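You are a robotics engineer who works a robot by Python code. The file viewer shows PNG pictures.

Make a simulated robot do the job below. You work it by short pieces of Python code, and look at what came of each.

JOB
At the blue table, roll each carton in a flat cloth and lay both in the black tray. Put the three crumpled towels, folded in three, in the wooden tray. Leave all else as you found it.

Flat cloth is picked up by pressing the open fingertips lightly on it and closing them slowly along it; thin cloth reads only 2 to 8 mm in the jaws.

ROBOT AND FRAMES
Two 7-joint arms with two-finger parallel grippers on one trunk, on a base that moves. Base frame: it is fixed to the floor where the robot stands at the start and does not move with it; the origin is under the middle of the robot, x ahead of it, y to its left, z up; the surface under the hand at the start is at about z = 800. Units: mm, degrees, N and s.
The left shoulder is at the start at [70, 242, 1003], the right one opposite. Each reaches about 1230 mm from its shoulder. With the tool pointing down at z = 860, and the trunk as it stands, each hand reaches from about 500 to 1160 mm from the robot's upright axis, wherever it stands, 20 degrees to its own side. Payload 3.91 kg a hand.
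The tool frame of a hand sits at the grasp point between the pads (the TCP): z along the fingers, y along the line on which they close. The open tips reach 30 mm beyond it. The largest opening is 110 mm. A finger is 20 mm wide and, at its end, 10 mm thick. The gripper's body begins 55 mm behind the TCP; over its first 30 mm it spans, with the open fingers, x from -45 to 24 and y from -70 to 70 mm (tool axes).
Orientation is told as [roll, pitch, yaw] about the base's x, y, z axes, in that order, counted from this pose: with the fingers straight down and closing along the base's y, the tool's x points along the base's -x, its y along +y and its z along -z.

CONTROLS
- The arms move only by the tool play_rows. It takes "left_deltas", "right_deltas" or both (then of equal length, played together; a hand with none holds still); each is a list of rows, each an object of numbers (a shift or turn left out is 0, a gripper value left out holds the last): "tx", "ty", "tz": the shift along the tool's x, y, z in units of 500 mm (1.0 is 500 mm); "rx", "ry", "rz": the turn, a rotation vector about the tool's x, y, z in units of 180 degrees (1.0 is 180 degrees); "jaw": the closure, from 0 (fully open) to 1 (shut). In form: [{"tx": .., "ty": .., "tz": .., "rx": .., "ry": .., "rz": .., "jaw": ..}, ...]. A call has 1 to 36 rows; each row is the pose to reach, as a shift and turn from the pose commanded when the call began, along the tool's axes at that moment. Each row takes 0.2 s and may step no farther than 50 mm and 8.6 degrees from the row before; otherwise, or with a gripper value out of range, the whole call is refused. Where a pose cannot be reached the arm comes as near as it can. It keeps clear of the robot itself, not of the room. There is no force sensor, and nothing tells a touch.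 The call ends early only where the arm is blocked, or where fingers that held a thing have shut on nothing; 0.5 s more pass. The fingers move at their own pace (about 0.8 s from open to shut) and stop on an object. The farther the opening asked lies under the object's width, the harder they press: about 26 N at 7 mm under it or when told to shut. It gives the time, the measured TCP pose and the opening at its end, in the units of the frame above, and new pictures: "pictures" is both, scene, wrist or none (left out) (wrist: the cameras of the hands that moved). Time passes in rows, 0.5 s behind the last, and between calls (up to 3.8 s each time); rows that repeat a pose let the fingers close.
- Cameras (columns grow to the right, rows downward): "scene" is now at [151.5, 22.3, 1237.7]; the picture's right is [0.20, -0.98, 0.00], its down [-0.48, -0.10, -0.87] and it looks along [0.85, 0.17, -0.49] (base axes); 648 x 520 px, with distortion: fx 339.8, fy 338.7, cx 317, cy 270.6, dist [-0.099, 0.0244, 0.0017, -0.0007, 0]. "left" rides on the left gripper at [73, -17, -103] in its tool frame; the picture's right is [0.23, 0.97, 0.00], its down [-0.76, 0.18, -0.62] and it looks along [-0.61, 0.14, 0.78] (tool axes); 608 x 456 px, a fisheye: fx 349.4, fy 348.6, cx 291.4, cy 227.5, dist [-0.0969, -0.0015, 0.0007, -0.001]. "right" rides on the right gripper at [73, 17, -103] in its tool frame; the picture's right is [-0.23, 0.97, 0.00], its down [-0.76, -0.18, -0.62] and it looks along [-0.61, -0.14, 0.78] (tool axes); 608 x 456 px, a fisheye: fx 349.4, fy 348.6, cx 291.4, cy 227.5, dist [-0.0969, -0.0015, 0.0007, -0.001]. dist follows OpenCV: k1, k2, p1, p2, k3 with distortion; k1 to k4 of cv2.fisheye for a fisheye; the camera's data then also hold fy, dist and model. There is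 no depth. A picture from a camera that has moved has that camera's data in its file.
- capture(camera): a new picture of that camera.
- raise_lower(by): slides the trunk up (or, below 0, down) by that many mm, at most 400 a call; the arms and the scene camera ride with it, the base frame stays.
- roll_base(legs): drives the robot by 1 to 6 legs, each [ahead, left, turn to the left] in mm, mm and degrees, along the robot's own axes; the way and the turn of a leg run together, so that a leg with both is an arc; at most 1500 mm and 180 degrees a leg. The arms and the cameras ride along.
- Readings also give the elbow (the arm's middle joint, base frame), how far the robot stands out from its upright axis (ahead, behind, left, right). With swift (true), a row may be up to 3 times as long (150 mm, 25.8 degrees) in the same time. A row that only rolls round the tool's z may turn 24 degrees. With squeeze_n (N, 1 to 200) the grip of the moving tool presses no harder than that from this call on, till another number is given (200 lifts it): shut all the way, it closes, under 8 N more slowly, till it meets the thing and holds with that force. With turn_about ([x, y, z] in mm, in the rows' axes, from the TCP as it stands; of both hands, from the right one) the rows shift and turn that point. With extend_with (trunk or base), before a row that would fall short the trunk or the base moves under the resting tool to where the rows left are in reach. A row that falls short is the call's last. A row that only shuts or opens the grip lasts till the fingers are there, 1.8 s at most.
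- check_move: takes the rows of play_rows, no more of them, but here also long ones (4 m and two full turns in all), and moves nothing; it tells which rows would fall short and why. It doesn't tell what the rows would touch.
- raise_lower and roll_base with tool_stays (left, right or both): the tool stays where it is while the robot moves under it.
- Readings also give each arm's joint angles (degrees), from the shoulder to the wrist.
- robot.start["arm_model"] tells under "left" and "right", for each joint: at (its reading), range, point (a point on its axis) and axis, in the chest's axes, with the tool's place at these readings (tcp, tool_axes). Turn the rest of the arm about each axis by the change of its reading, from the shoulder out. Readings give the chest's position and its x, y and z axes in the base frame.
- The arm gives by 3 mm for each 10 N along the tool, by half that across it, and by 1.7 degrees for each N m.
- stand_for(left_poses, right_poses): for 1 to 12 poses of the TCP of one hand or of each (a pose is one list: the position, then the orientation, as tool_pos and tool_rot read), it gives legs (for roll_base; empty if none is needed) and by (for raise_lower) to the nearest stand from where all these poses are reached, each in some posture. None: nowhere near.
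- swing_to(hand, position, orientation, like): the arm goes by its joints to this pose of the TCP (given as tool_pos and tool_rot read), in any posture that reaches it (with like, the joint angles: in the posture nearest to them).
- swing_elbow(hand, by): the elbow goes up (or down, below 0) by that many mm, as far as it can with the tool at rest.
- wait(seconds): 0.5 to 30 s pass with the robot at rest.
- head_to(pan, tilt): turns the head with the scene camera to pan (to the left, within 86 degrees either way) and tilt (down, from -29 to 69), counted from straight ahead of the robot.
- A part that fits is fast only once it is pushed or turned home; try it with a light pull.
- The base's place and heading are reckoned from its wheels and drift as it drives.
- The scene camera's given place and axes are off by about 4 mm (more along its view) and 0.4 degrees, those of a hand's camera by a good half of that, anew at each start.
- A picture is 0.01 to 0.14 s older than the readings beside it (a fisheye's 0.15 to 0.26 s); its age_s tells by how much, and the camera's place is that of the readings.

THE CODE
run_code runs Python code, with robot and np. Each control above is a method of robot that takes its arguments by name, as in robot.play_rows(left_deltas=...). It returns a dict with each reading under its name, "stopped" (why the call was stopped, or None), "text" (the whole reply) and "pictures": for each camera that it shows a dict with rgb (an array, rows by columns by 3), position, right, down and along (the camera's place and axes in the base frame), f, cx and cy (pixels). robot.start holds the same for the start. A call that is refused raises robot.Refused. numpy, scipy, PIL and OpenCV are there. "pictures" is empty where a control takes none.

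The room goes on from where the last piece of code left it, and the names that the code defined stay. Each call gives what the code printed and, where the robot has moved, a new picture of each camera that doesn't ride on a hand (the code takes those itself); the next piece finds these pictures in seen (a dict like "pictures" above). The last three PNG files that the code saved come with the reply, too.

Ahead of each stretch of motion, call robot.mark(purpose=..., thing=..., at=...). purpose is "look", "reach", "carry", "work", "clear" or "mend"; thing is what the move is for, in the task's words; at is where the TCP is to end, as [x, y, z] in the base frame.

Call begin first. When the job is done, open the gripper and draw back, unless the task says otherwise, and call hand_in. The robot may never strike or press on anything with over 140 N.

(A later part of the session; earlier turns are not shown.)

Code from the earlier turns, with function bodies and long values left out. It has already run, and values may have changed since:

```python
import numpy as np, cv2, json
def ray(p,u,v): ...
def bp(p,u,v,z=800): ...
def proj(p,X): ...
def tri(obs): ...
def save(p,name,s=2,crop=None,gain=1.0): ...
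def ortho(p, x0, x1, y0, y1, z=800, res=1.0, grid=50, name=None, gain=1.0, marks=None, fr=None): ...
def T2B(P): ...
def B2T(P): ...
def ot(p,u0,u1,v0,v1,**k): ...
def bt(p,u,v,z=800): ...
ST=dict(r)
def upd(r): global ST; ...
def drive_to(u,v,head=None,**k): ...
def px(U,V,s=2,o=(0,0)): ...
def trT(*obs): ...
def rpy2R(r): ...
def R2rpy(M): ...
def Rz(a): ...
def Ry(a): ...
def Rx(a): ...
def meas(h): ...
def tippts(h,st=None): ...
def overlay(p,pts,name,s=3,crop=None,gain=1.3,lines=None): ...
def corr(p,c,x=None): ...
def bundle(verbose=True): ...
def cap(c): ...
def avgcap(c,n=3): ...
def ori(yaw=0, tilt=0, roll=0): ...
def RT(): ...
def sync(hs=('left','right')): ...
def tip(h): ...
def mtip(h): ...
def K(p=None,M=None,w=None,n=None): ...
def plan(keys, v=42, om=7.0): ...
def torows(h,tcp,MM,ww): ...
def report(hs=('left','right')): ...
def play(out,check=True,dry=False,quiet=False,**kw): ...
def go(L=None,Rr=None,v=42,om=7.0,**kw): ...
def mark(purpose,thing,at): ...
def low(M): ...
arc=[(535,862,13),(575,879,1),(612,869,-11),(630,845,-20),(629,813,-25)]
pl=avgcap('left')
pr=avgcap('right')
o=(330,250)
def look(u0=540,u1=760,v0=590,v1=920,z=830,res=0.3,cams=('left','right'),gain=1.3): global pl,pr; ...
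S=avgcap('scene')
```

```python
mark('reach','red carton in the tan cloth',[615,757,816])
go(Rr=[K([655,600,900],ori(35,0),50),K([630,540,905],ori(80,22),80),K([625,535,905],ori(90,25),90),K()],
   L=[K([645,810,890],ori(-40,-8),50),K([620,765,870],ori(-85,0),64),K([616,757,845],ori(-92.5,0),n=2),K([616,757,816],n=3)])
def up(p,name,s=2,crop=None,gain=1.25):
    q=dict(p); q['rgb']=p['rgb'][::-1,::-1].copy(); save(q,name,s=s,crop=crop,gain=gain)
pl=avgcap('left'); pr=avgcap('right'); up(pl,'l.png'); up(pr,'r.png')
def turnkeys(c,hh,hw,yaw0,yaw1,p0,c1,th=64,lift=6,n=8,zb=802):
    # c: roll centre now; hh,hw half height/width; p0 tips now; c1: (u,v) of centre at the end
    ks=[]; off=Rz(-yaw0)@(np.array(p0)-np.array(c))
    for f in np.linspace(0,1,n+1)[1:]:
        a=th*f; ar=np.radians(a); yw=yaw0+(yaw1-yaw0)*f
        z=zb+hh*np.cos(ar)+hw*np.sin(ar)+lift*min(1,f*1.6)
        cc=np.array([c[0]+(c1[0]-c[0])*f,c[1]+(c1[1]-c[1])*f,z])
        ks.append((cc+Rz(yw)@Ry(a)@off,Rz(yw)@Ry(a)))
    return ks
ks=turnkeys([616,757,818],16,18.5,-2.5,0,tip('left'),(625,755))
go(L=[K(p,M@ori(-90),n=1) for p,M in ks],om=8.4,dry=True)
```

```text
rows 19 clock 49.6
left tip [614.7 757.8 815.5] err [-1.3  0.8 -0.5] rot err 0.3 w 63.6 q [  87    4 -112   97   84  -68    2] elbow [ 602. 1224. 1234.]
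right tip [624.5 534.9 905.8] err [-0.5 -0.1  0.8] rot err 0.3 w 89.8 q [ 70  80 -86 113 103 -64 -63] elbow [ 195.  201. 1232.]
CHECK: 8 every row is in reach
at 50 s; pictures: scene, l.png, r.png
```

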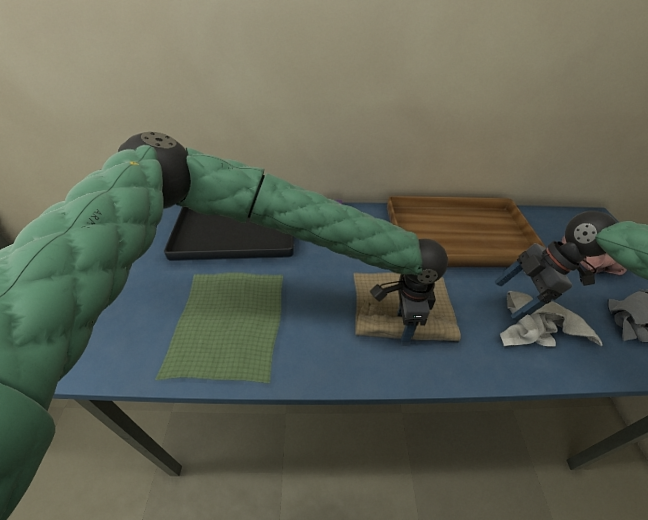

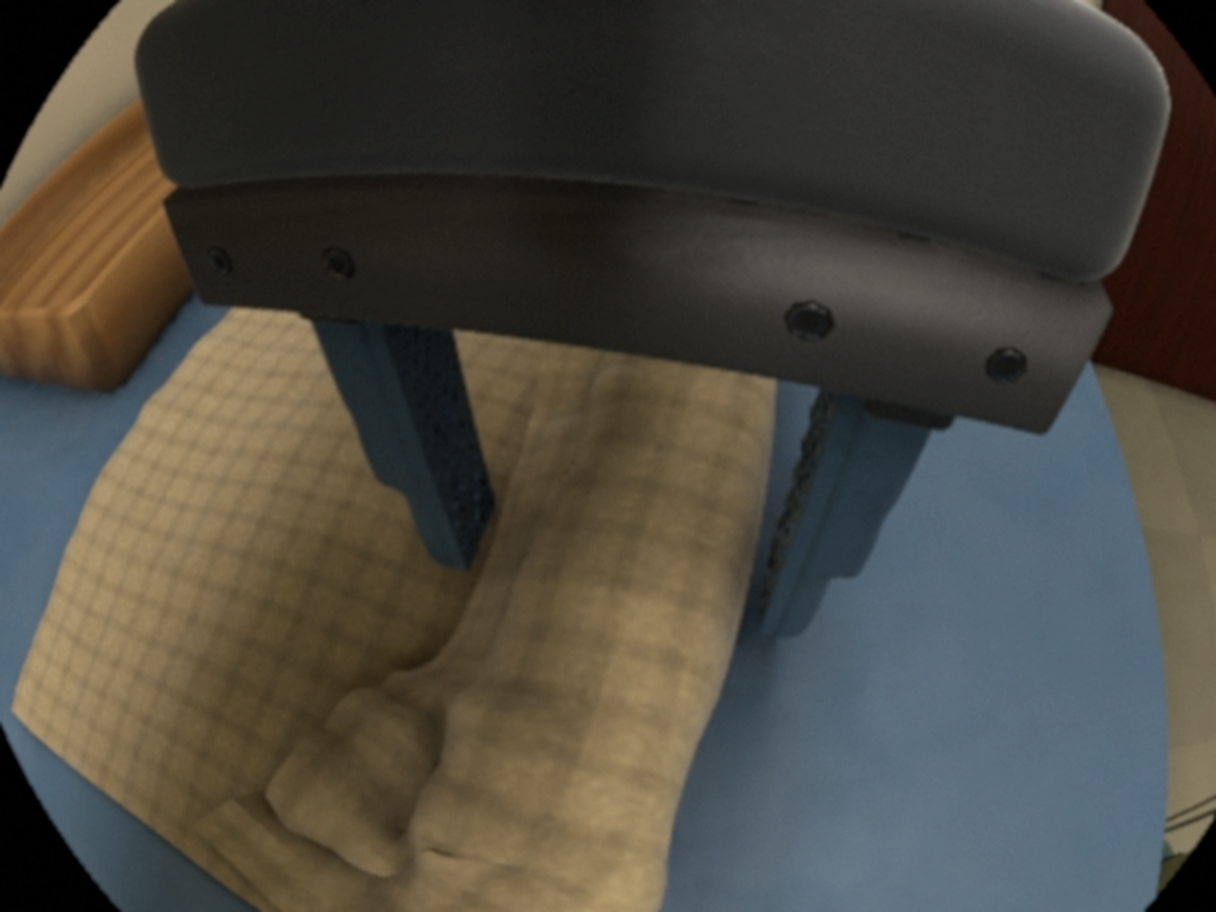

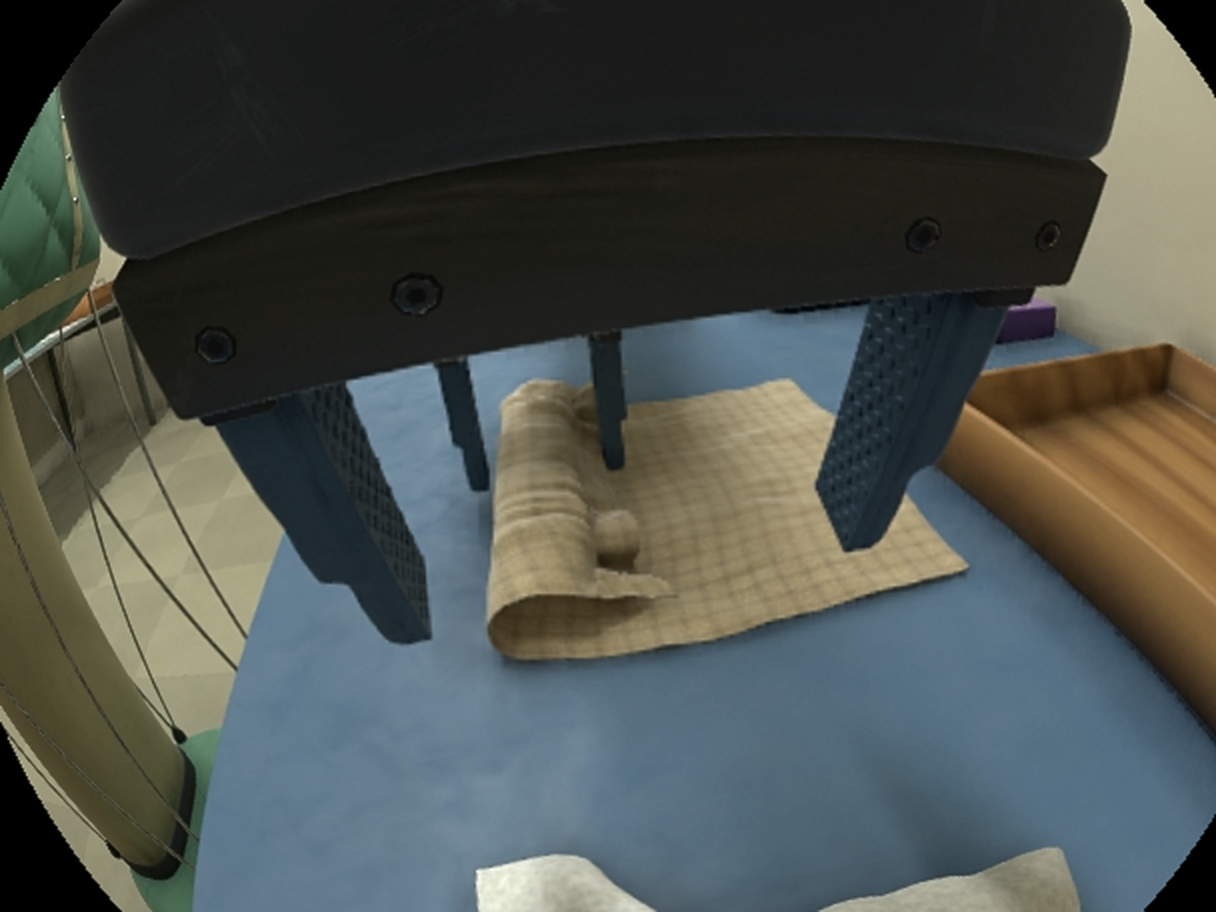

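```python
mark('work','roll the red carton in the tan cloth',[640,755,825])
go(L=[K([615,757,815],None,46,n=2),K(w=26,n=5),K(n=1)],squeeze_n=6)
ks=turnkeys([615,757,818],16,18.5,-2.5,0,tip('left'),(630,755))
go(L=[K(p,M@ori(-90),n=1) for p,M in ks],om=8.4)
pl=avgcap('left'); pr=avgcap('right'); up(pl,'l.png'); up(pr,'r.png',s=4,crop=(180,150,480,380))
```

```text
rows 8 clock 53.0
left tip [614.2 757.6 814.9] err [-0.8  0.6 -0.1] rot err 0.4 w 36.1 q [  87    4 -112   97   84  -68    1] elbow [ 601. 1224. 1233.]
rows 8 clock 55.1
left tip [626.9 755.7 830.4] err [-0.4  0.7  0.1] rot err 0.2 w 36.1 q [  71   -1  -99   59  133 -105  -28] elbow [ 569. 1168. 1090.]
at 55 s; pictures: scene, l.png, r.png
```

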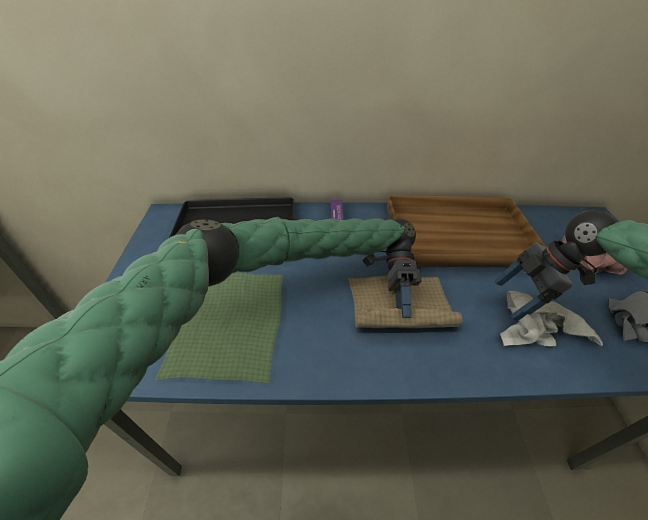

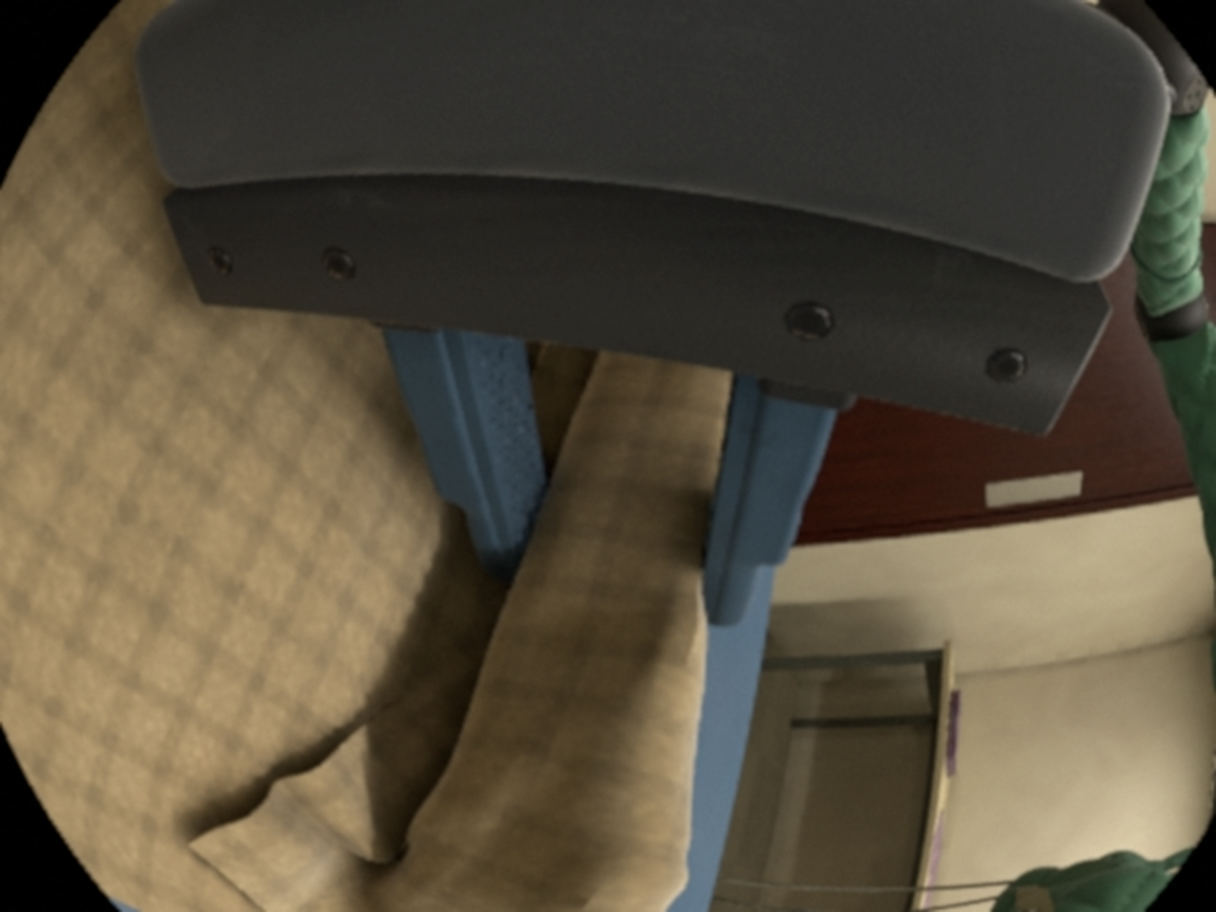

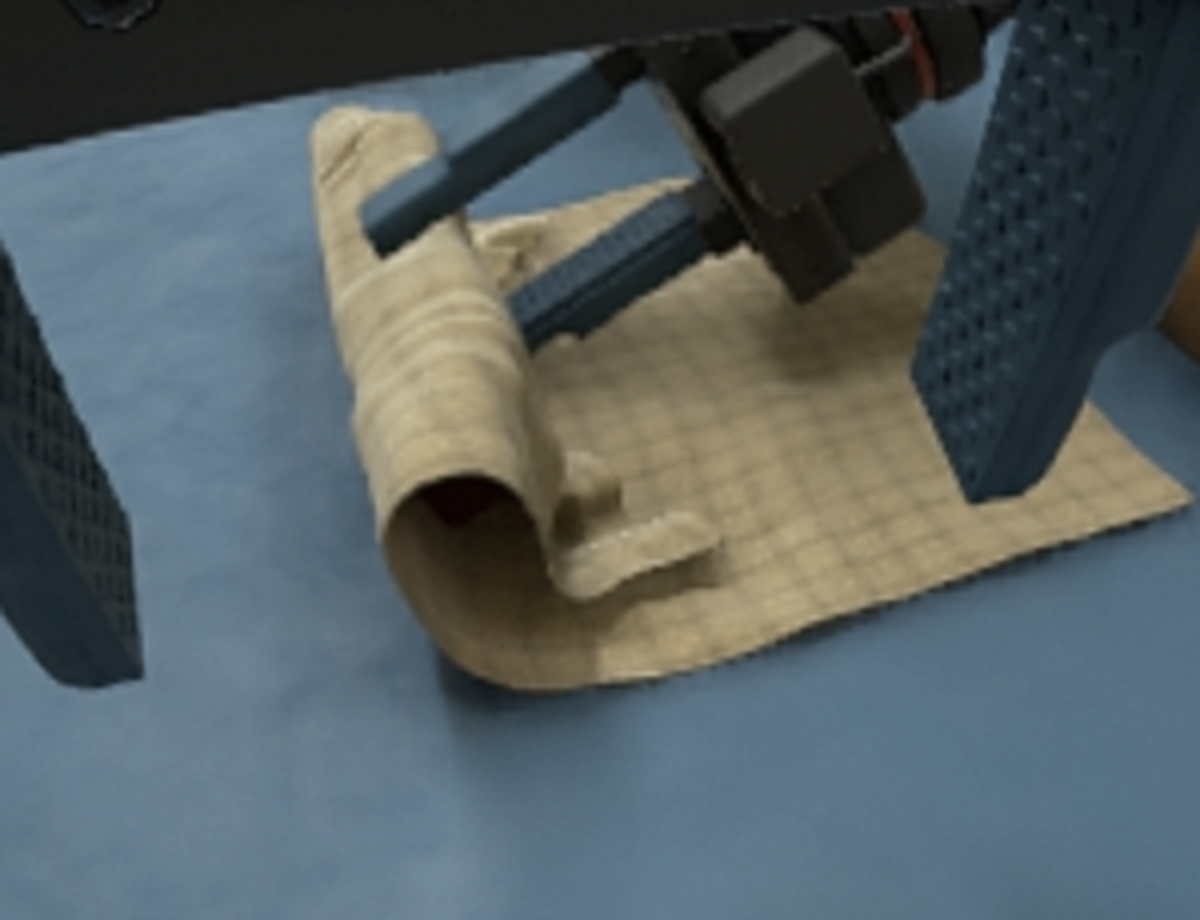

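```python
def release_keys(h,th,Mb,cu,cv,wg,wopen=62,ztop=853):
    el=Ry(th)@np.array([1.,0,0]); eb=Ry(th)@np.array([0,0,1.]); p=tip(h)-6.5*el
    return [K(p,None,wg+13,n=2),K(p+27*eb,None,wg+15,n=2),K([cu+20,cv,ztop+14],Ry(th*0.56)@Mb,wopen),K([cu,cv,ztop],Mb,wopen)]
go(L=release_keys('left',64,ori(-90),638,755,36),om=8.4)
pl=avgcap('left'); pr=avgcap('right'); up(pr,'r.png',s=4,crop=(180,150,480,380))
ot(pl,560,740,640,900,z=835,res=0.3,grid=20,name='l.png',gain=1.3)
S=avgcap('scene'); ot(S,540,840,590,920,z=801,res=0.4,grid=20,name='a.png',gain=1.3);
```

```text
rows 13 clock 58.1
left tip [636.9 754.8 854. ] err [-1.1 -0.2  1. ] rot err 0.3 w 62.1 q [  90    4 -112   96   87  -68    2] elbow [ 603. 1224. 1266.]
at 58 s; pictures: scene, r.png, l.png, a.png
```

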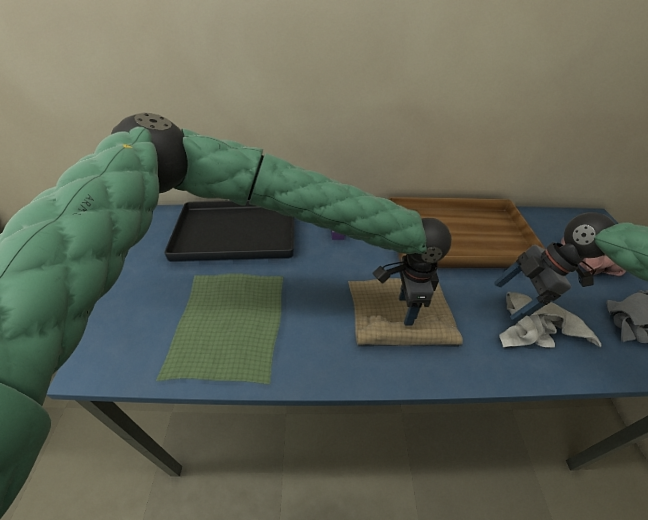

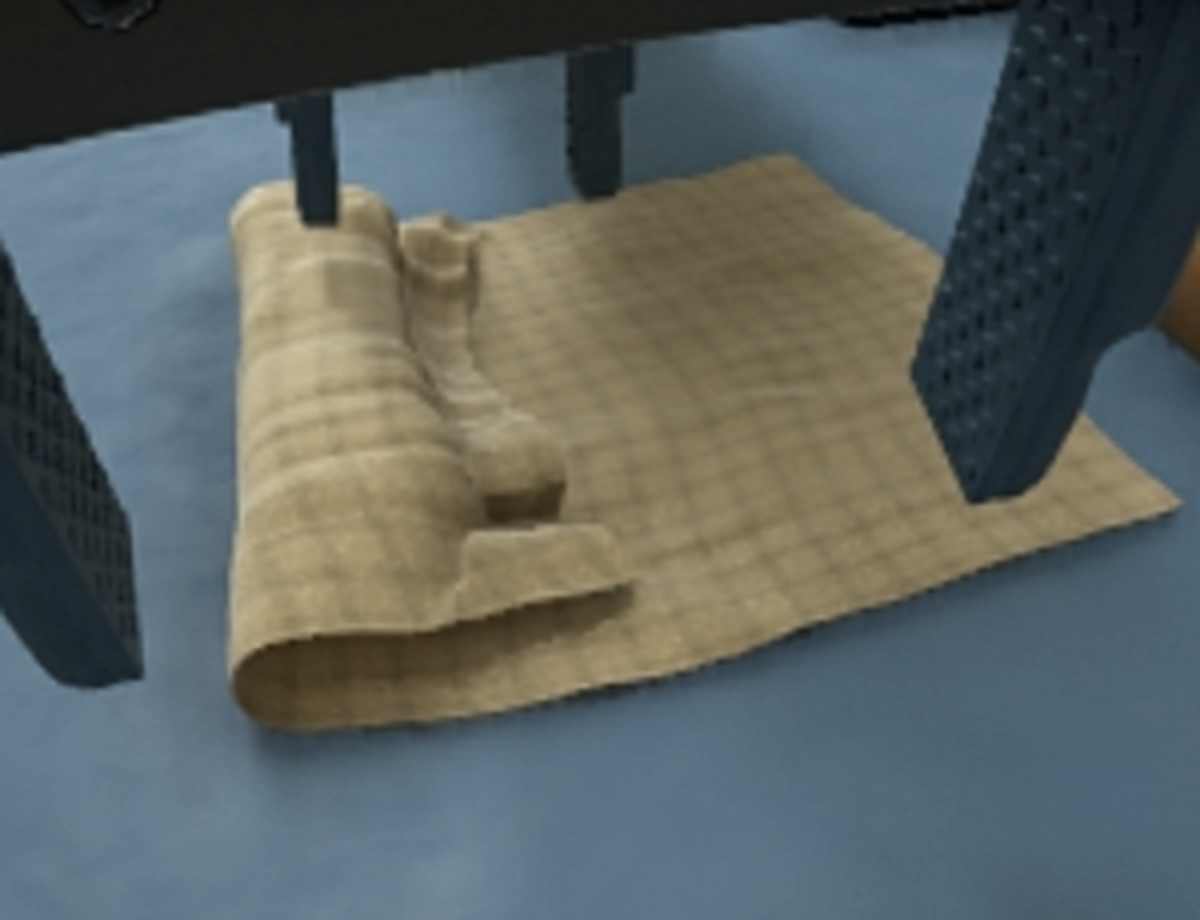

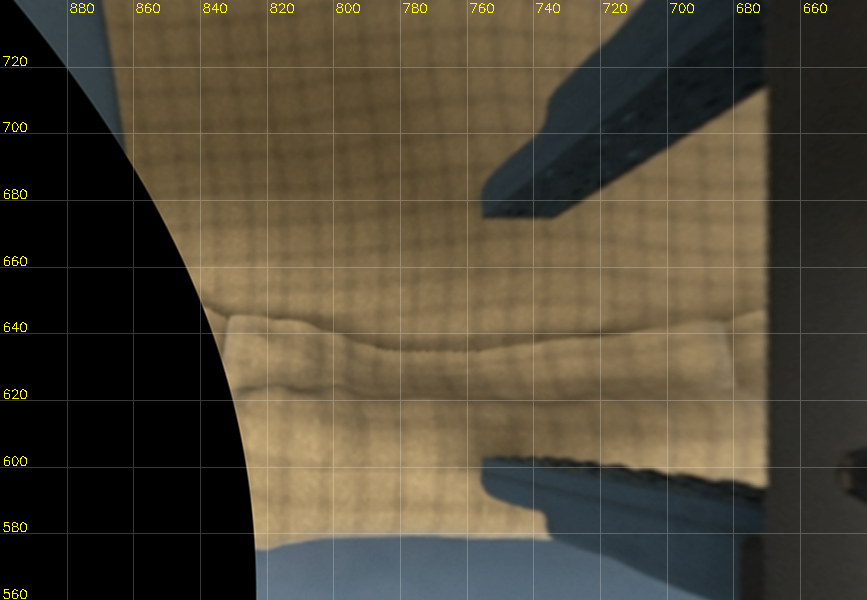

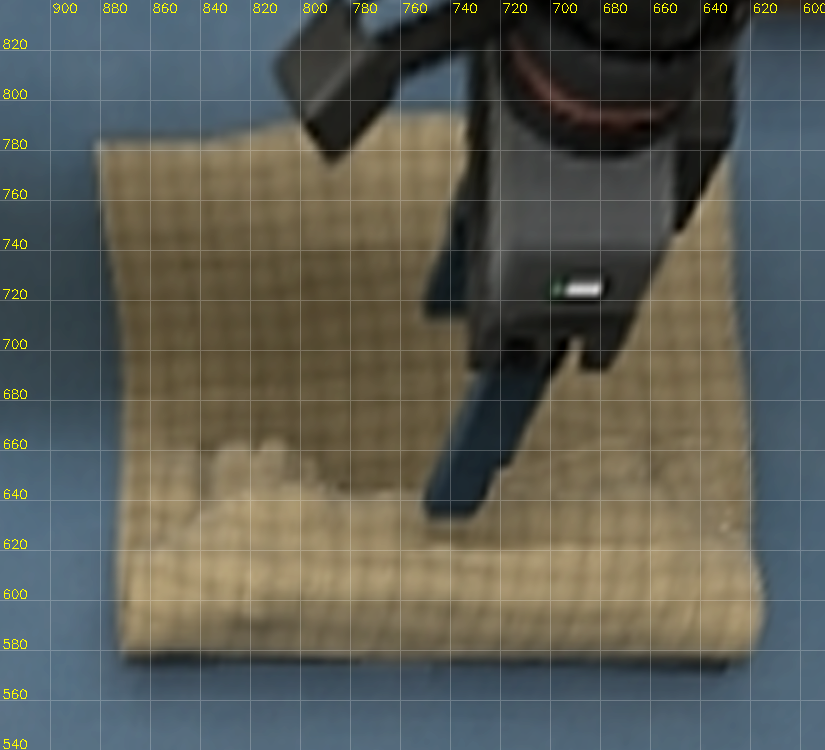

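```python
mark('work','roll the red carton in the tan cloth',[645,755,845])
TH=-10; MPush=Ry(TH)@ori(-90); EL=Ry(TH)@np.array([1.,0,0]); WP=84
def PK(u,z,v=755,n=None,M=None): return K(np.array([u,v,z])+EL*WP/2,MPush if M is None else M,WP,n)
go(L=[PK(570,848,n=3),PK(569,821,n=2),PK(581,819.5,n=2),PK(590,831.5,n=2),PK(602,839,n=2)])
pr=avgcap('right'); up(pr,'r.png',s=4,crop=(180,150,480,380))
pl=avgcap('left'); up(pl,'l.png')
```

```text
rows 11 clock 60.6
left tip [642.3 755.8 846.5] err [-1.   0.8  0.3] rot err 0.2 w 84.2 q [  92    3 -115  100   76  -67   10] elbow [ 603. 1215. 1280.]
at 61 s; pictures: scene, r.png, l.png
```

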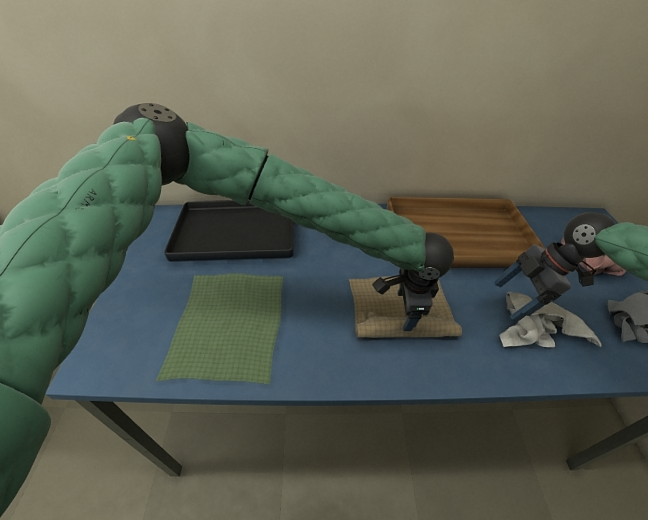

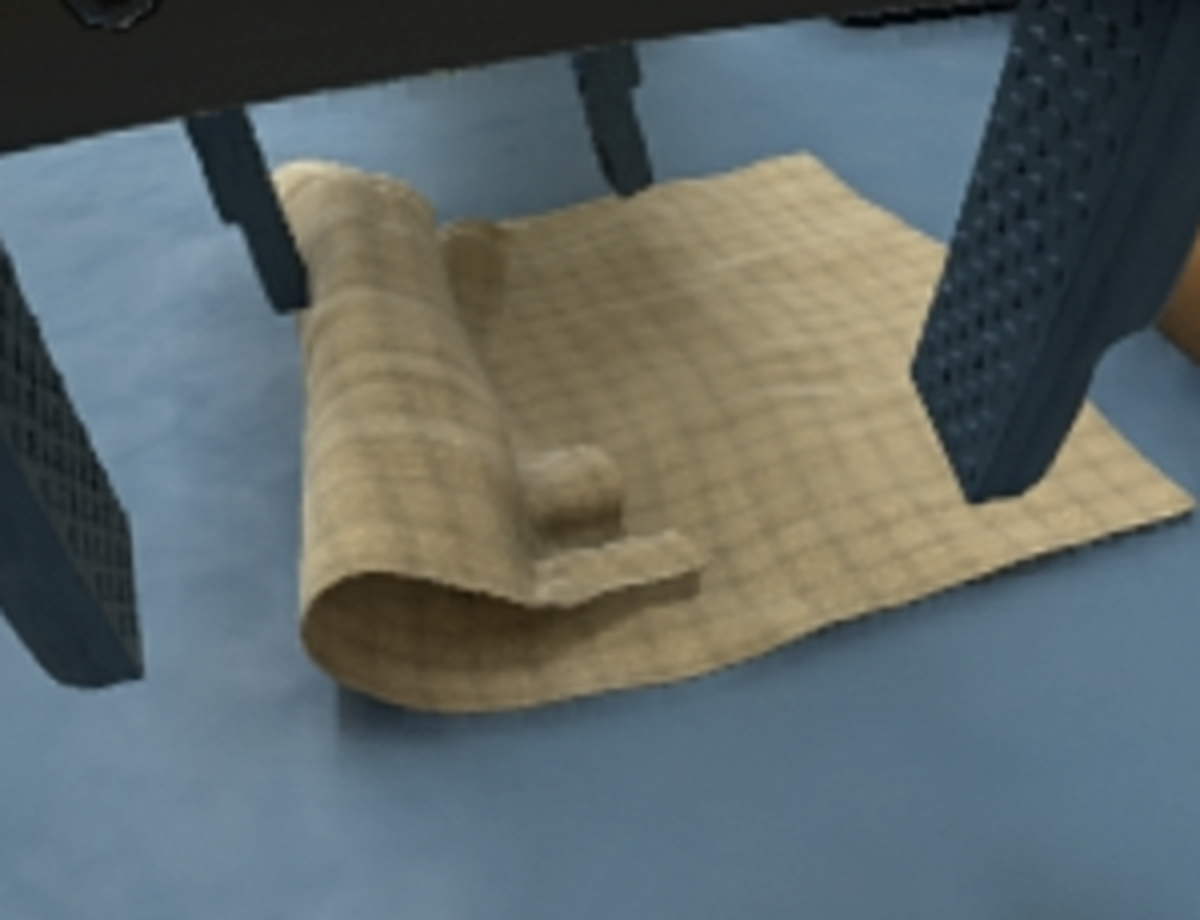

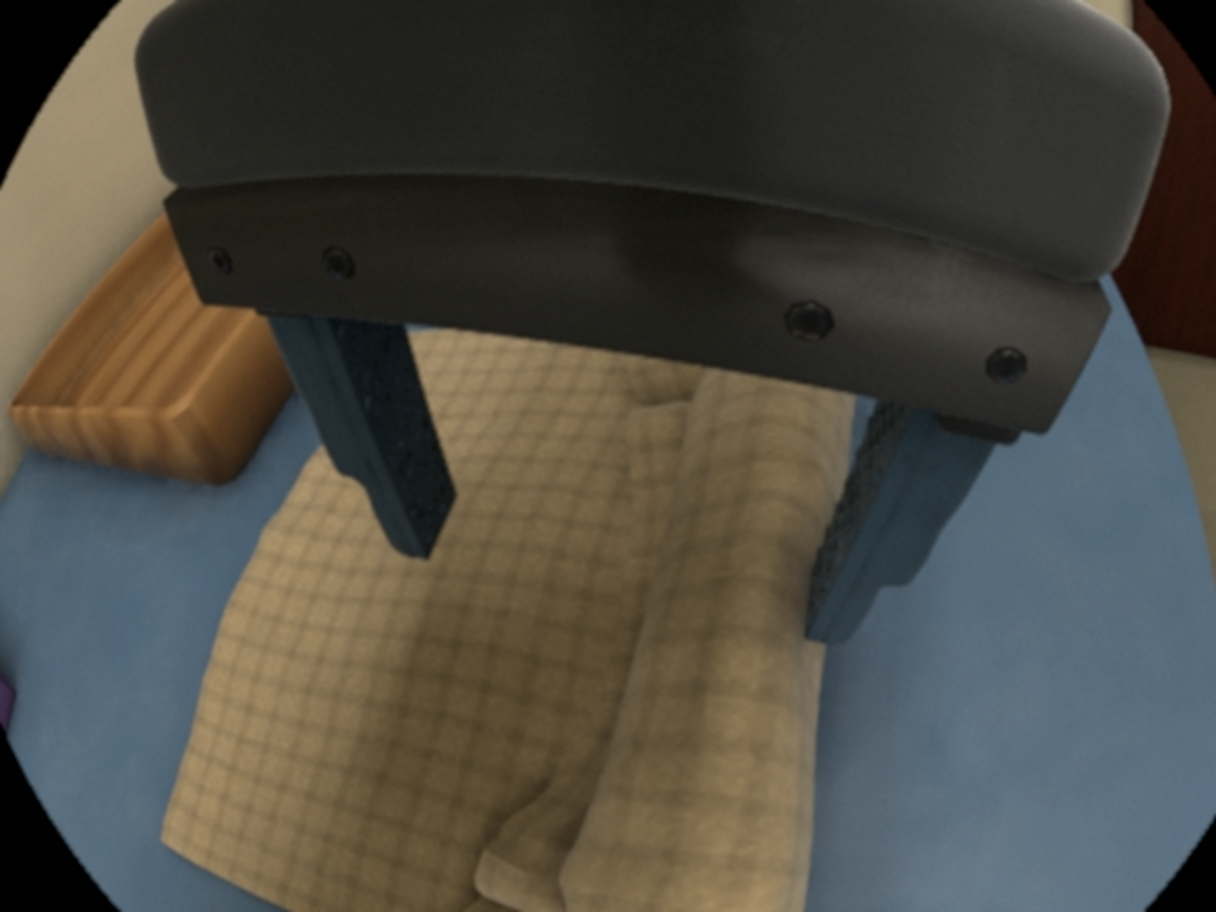

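```python
go(L=[PK(617,841.5,n=2),PK(632,841.5,n=2),PK(644,840.5,n=2)])
def chk(u0=540,u1=840,v0=590,v1=920):
    global pl,pr,S
    pr=avgcap('right'); up(pr,'r.png',s=4,crop=(180,150,480,380))
    pl=avgcap('left'); ot(pl,u0+20,u1-40,v0+50,v1-20,z=836,res=0.3,grid=20,name='l.png',gain=1.3)
    S=avgcap('scene'); ot(S,u0,u1,v0,v1,z=801,res=0.4,grid=20,name='a.png',gain=1.3)
chk()
```

```text
rows 6 clock 62.3
left tip [684.2 755.2 848.1] err [-1.1  0.2  0.4] rot err 0.2 w 84.1 q [  92    3 -114   95   78  -66    5] elbow [ 603. 1215. 1278.]
at 62 s; pictures: scene, r.png, l.png, a.png
```

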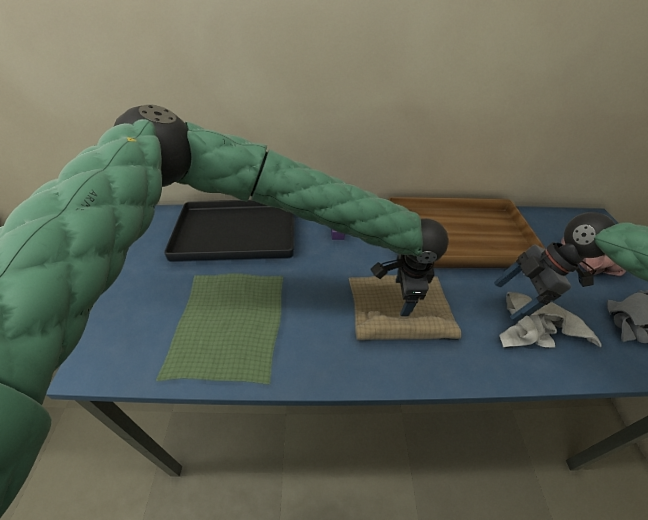

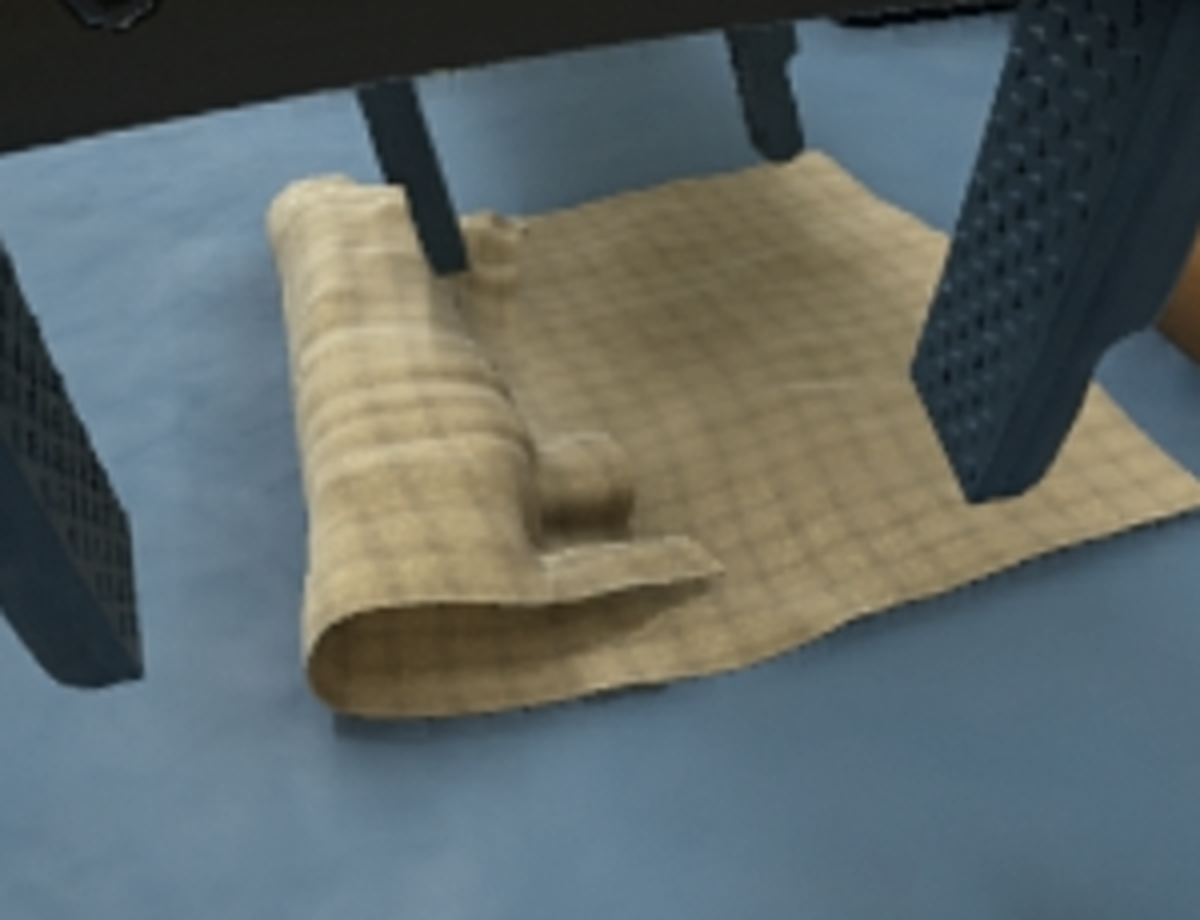

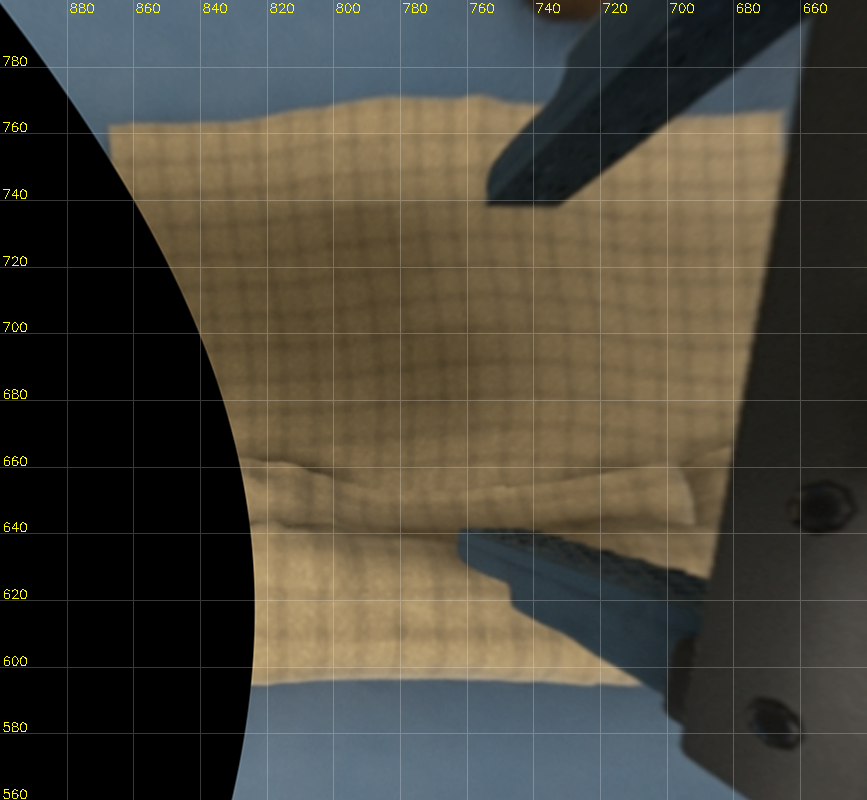

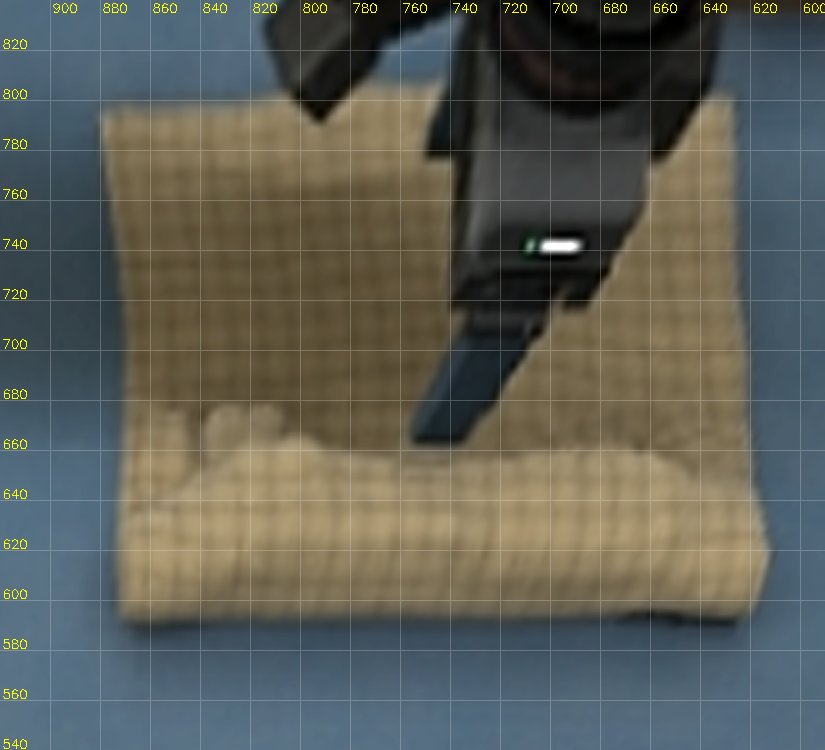

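```python
RC=dict(u=625,v=755,z=835,dv={'left':14,'right':-48},lean=16)
YW={'left':-90,'right':90}
def HP(h,th,depth=3,w=None,n=None,out=0,u=None,z=None):
    c=np.array([RC['u'] if u is None else u,RC['v']+RC['dv'][h]+out*(1 if h=='left' else -1),RC['z'] if z is None else z])
    return K(c+Ry(th)@np.array([0,0,-depth]),Ry(th)@ori(YW[h],RC['lean']),w,n)
other=lambda h:'left' if h=='right' else 'right'
def gok(ks,**k): return go(L=ks.get('left'),Rr=ks.get('right'),**k)
def stroke_keys(H,wo=62,wc=24,th1=45,close=True):
    F=other(H); ks={H:[HP(H,-45,n=1),HP(H,-45,n=1)],F:[HP(F,45,3,wo-10,1),HP(F,45,-10,wo,1)]}
    N=11
    for i in range(1,N+1):
        f=i/N; b=np.sin(np.pi*f)
        ks[H].append(HP(H,-45+(th1+45)*f,n=1)); ks[F].append(HP(F,45-90*f,-10-14*b**0.7,wo,1,out=14*b))
    if close:
        ks[H]+=[K(n=2),K(n=5)]; ks[F]+=[HP(F,-45,3,wo-12,2),K(w=wc,n=5)]
    return ks
first={'right':[K([620,640,890],ori(90,20),72),HP('right',0,-32,66,u=618,z=817),HP('right',0,3,58,3,u=618,z=817),K(w=46,n=2),K(w=24,n=5)],
       'left':[K([640,785,875],Ry(-20)@ori(-90,8),70),HP('left',-38,-42,62,out=18),K(),K(),K()]}
second={'right':[HP('right',45*f,u=618+7*f,z=817+18*min(1,f*1.3),n=1) for f in np.linspace(0,1,7)[1:]]+[K(n=2),K(n=5)],
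        'left':[HP('left',-38-7*f,-42+30*f,out=18*(1-f),n=1) for f in np.linspace(0,1,7)[1:]]+[HP('left',-45,3,50,2),K(w=24,n=5)]}
def dryseq(seq):
    ks={h:sum([s[h] for s in seq],[]) for h in seq[0]}
    out=plan(ks,42,8.4); n=len(out['left'][0]); idx=np.unique(np.linspace(0,n-1,36).round().astype(int))
    print(n,robot.check_move(**{h+'_deltas':torows(h,*[x[idx] for x in out[h]]) for h in out})['text'])
dryseq([first,second]); dryseq([first,second,stroke_keys('left')]); dryseq([first,second,stroke_keys('left'),stroke_keys('right')])
```

```text
29 every row is in reach
49 every row is in reach
69 every row is in reach
at 62 s; pictures: scene
```

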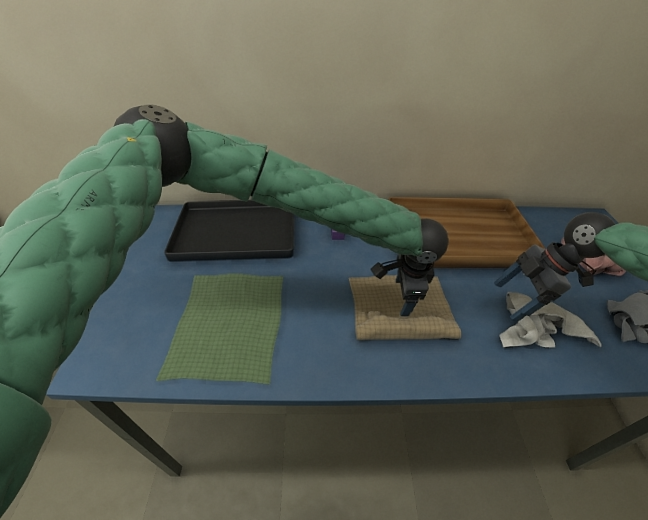

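```python
mark('work','roll the red carton in the tan cloth, hand over hand',[625,707,835])
gok(first,om=8.4,squeeze_n=6)
s2={h:second[h][:-1] for h in second}
gok(s2,om=8.4)
def chk2(crop=(330,240,490,390)):
    global pl,pr,S
    pr=avgcap('right'); up(pr,'r.png',s=1.8); pl=avgcap('left'); up(pl,'l.png',s=1.8)
    S=avgcap('scene'); save(S,'a.png',s=6,crop=crop,gain=1.3)
chk2()
```

```text
rows 16 clock 71.9
left tip [598.2 787.7 868. ] err [-1.   0.7 -0.1] rot err 0.3 w 63.1 q [  91    9 -120  120   30  -69   36] elbow [ 600. 1273. 1273.]
right tip [618.  707.3 815.3] err [0.  0.3 1.3] rot err 0.3 w 36.3 q [ 67  63 -91 118  79 -63 -36] elbow [ 324.  262. 1169.]
rows 8 clock 74.0
left tip [626.3 769.7 832.4] err [-0.9  0.7 -0.5] rot err 0.3 w 51.4 q [  88    6 -123  115   22  -71   38] elbow [ 601. 1245. 1241.]
right tip [622.9 707.7 834.2] err [0.1 0.7 1.3] rot err 0.3 w 36.1 q [ 70  52 -92  95 118 -93 -42] elbow [ 412.  329. 1148.]
at 74 s; pictures: scene, r.png, l.png, a.png
```

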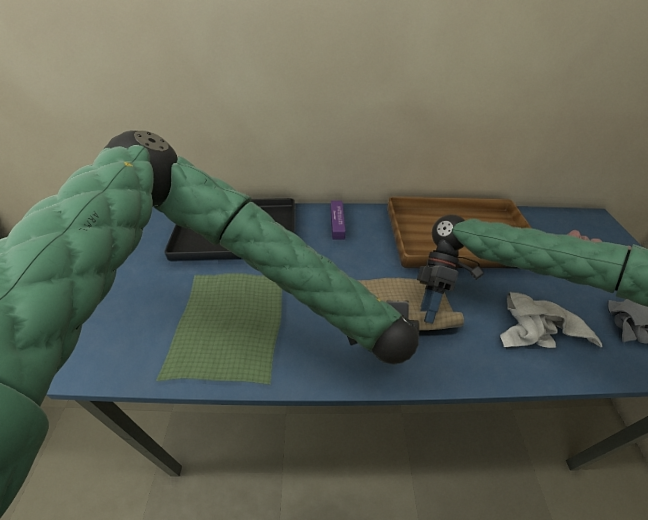

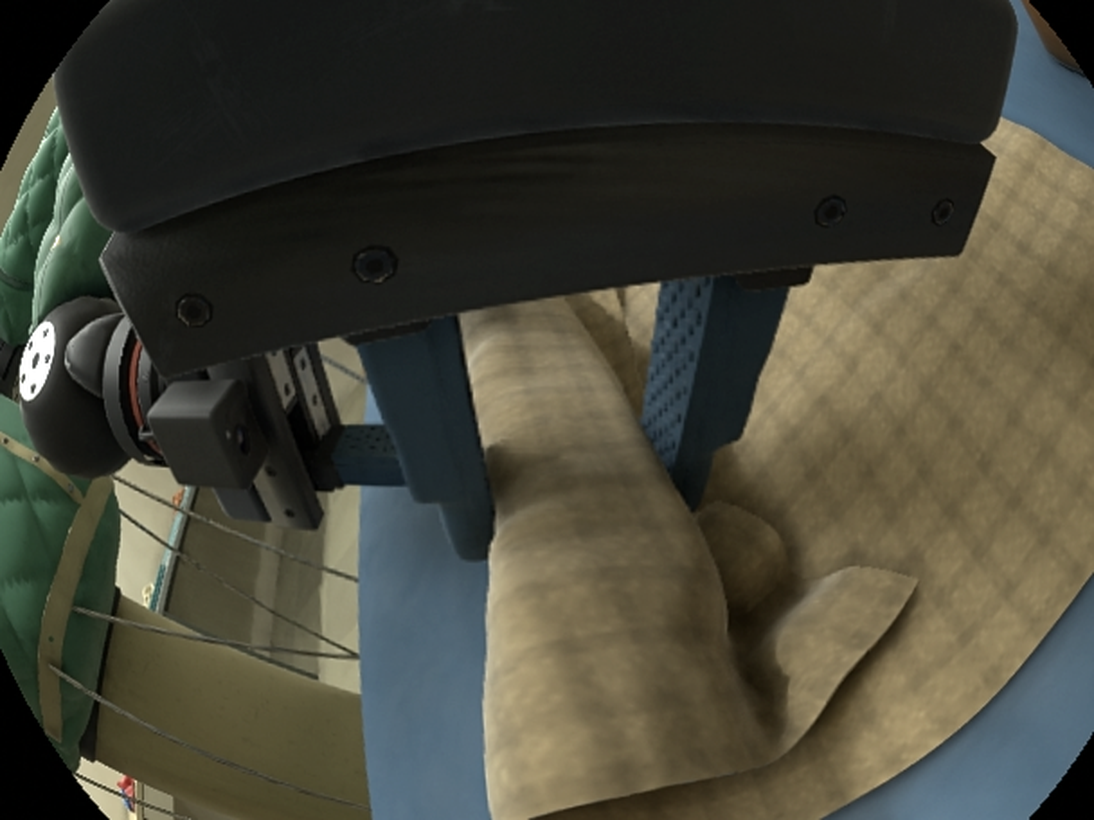

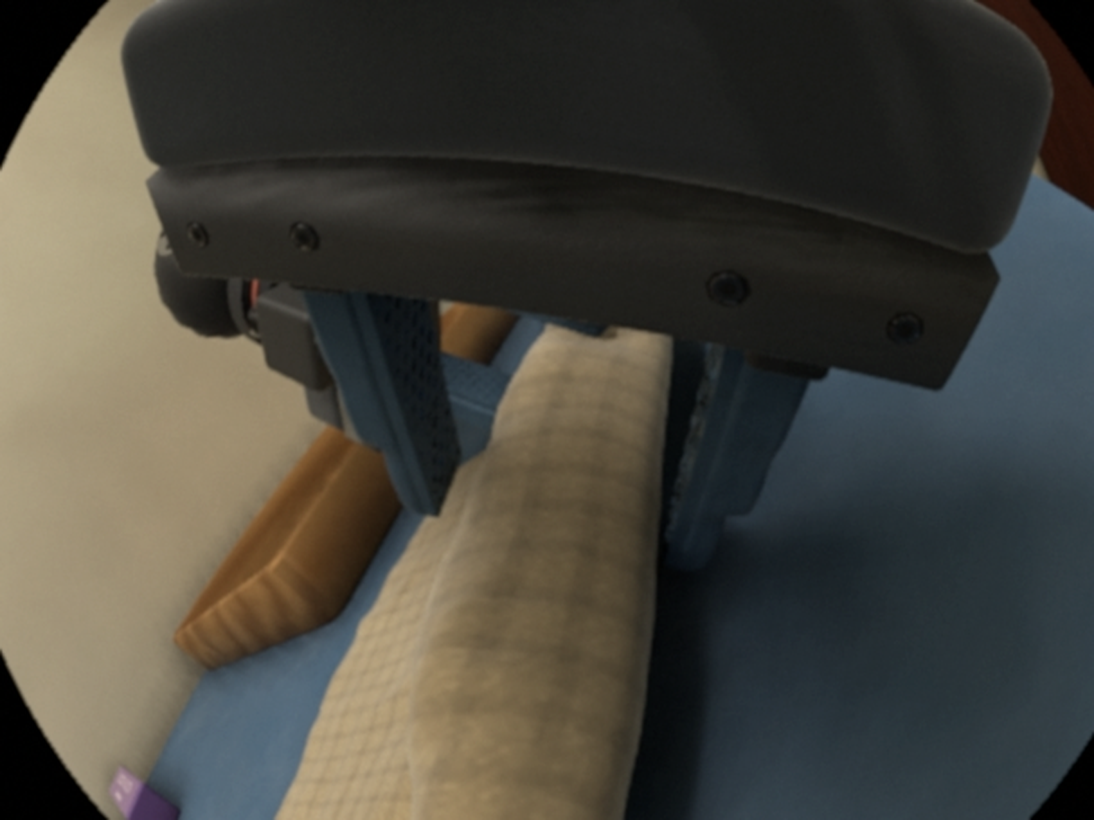

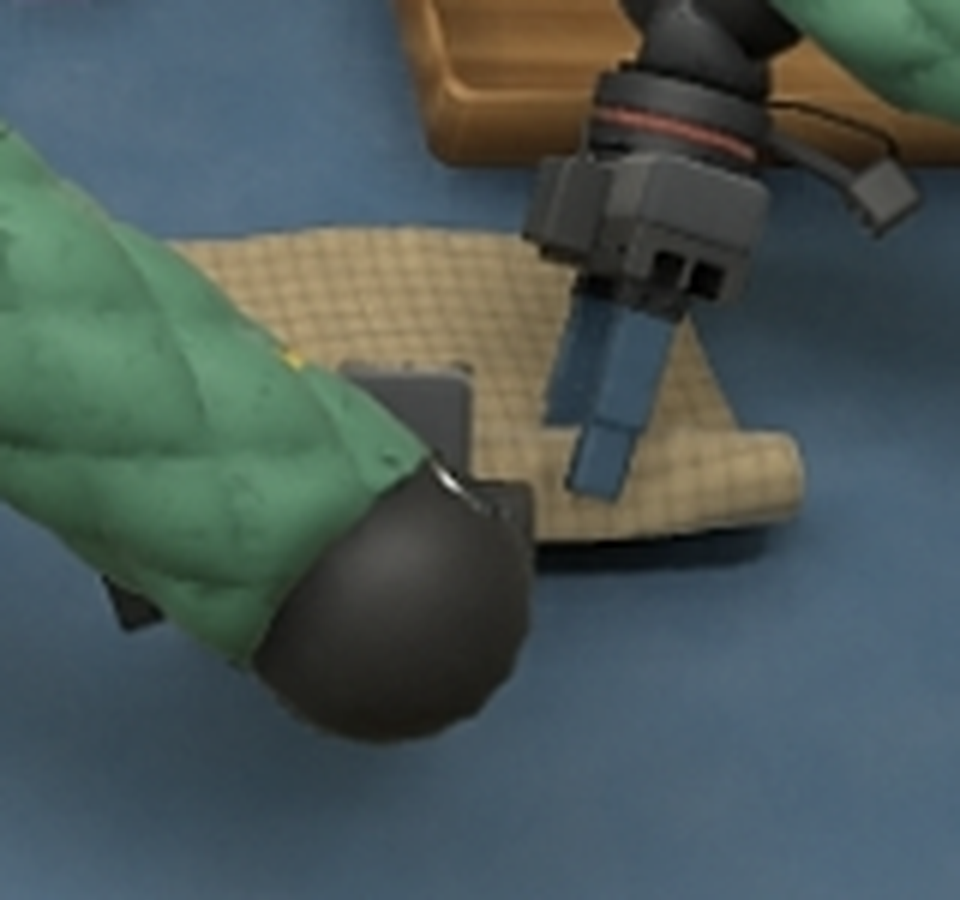

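```python
go(L=[K(w=22,n=6),K(n=1)])
assert 24<ST['left_grip_width']<42
ks=stroke_keys('left'); gok({h:ks[h][:-1] for h in ks},om=8.4)
chk2()
```

```text
rows 7 clock 76.5
left tip [626.  769.9 832.9] err [-1.2  0.9  0.1] rot err 0.5 w 32.1 q [  88    6 -123  115   22  -71   38] elbow [ 601. 1244. 1242.]
rows 15 clock 80.5
left tip [622.5 769.4 833. ] err [-0.4  0.4  0.1] rot err 0.6 w 32.1 q [  77   10 -104   80  128  -75  -26] elbow [ 584. 1273. 1148.]
right tip [627.2 707.1 833.6] err [0.1 0.1 0.7] rot err 0.4 w 50.2 q [ 53  70 -89 131  12 -45  -6] elbow [ 245.  231. 1150.]
at 81 s; pictures: scene, r.png, l.png, a.png
```

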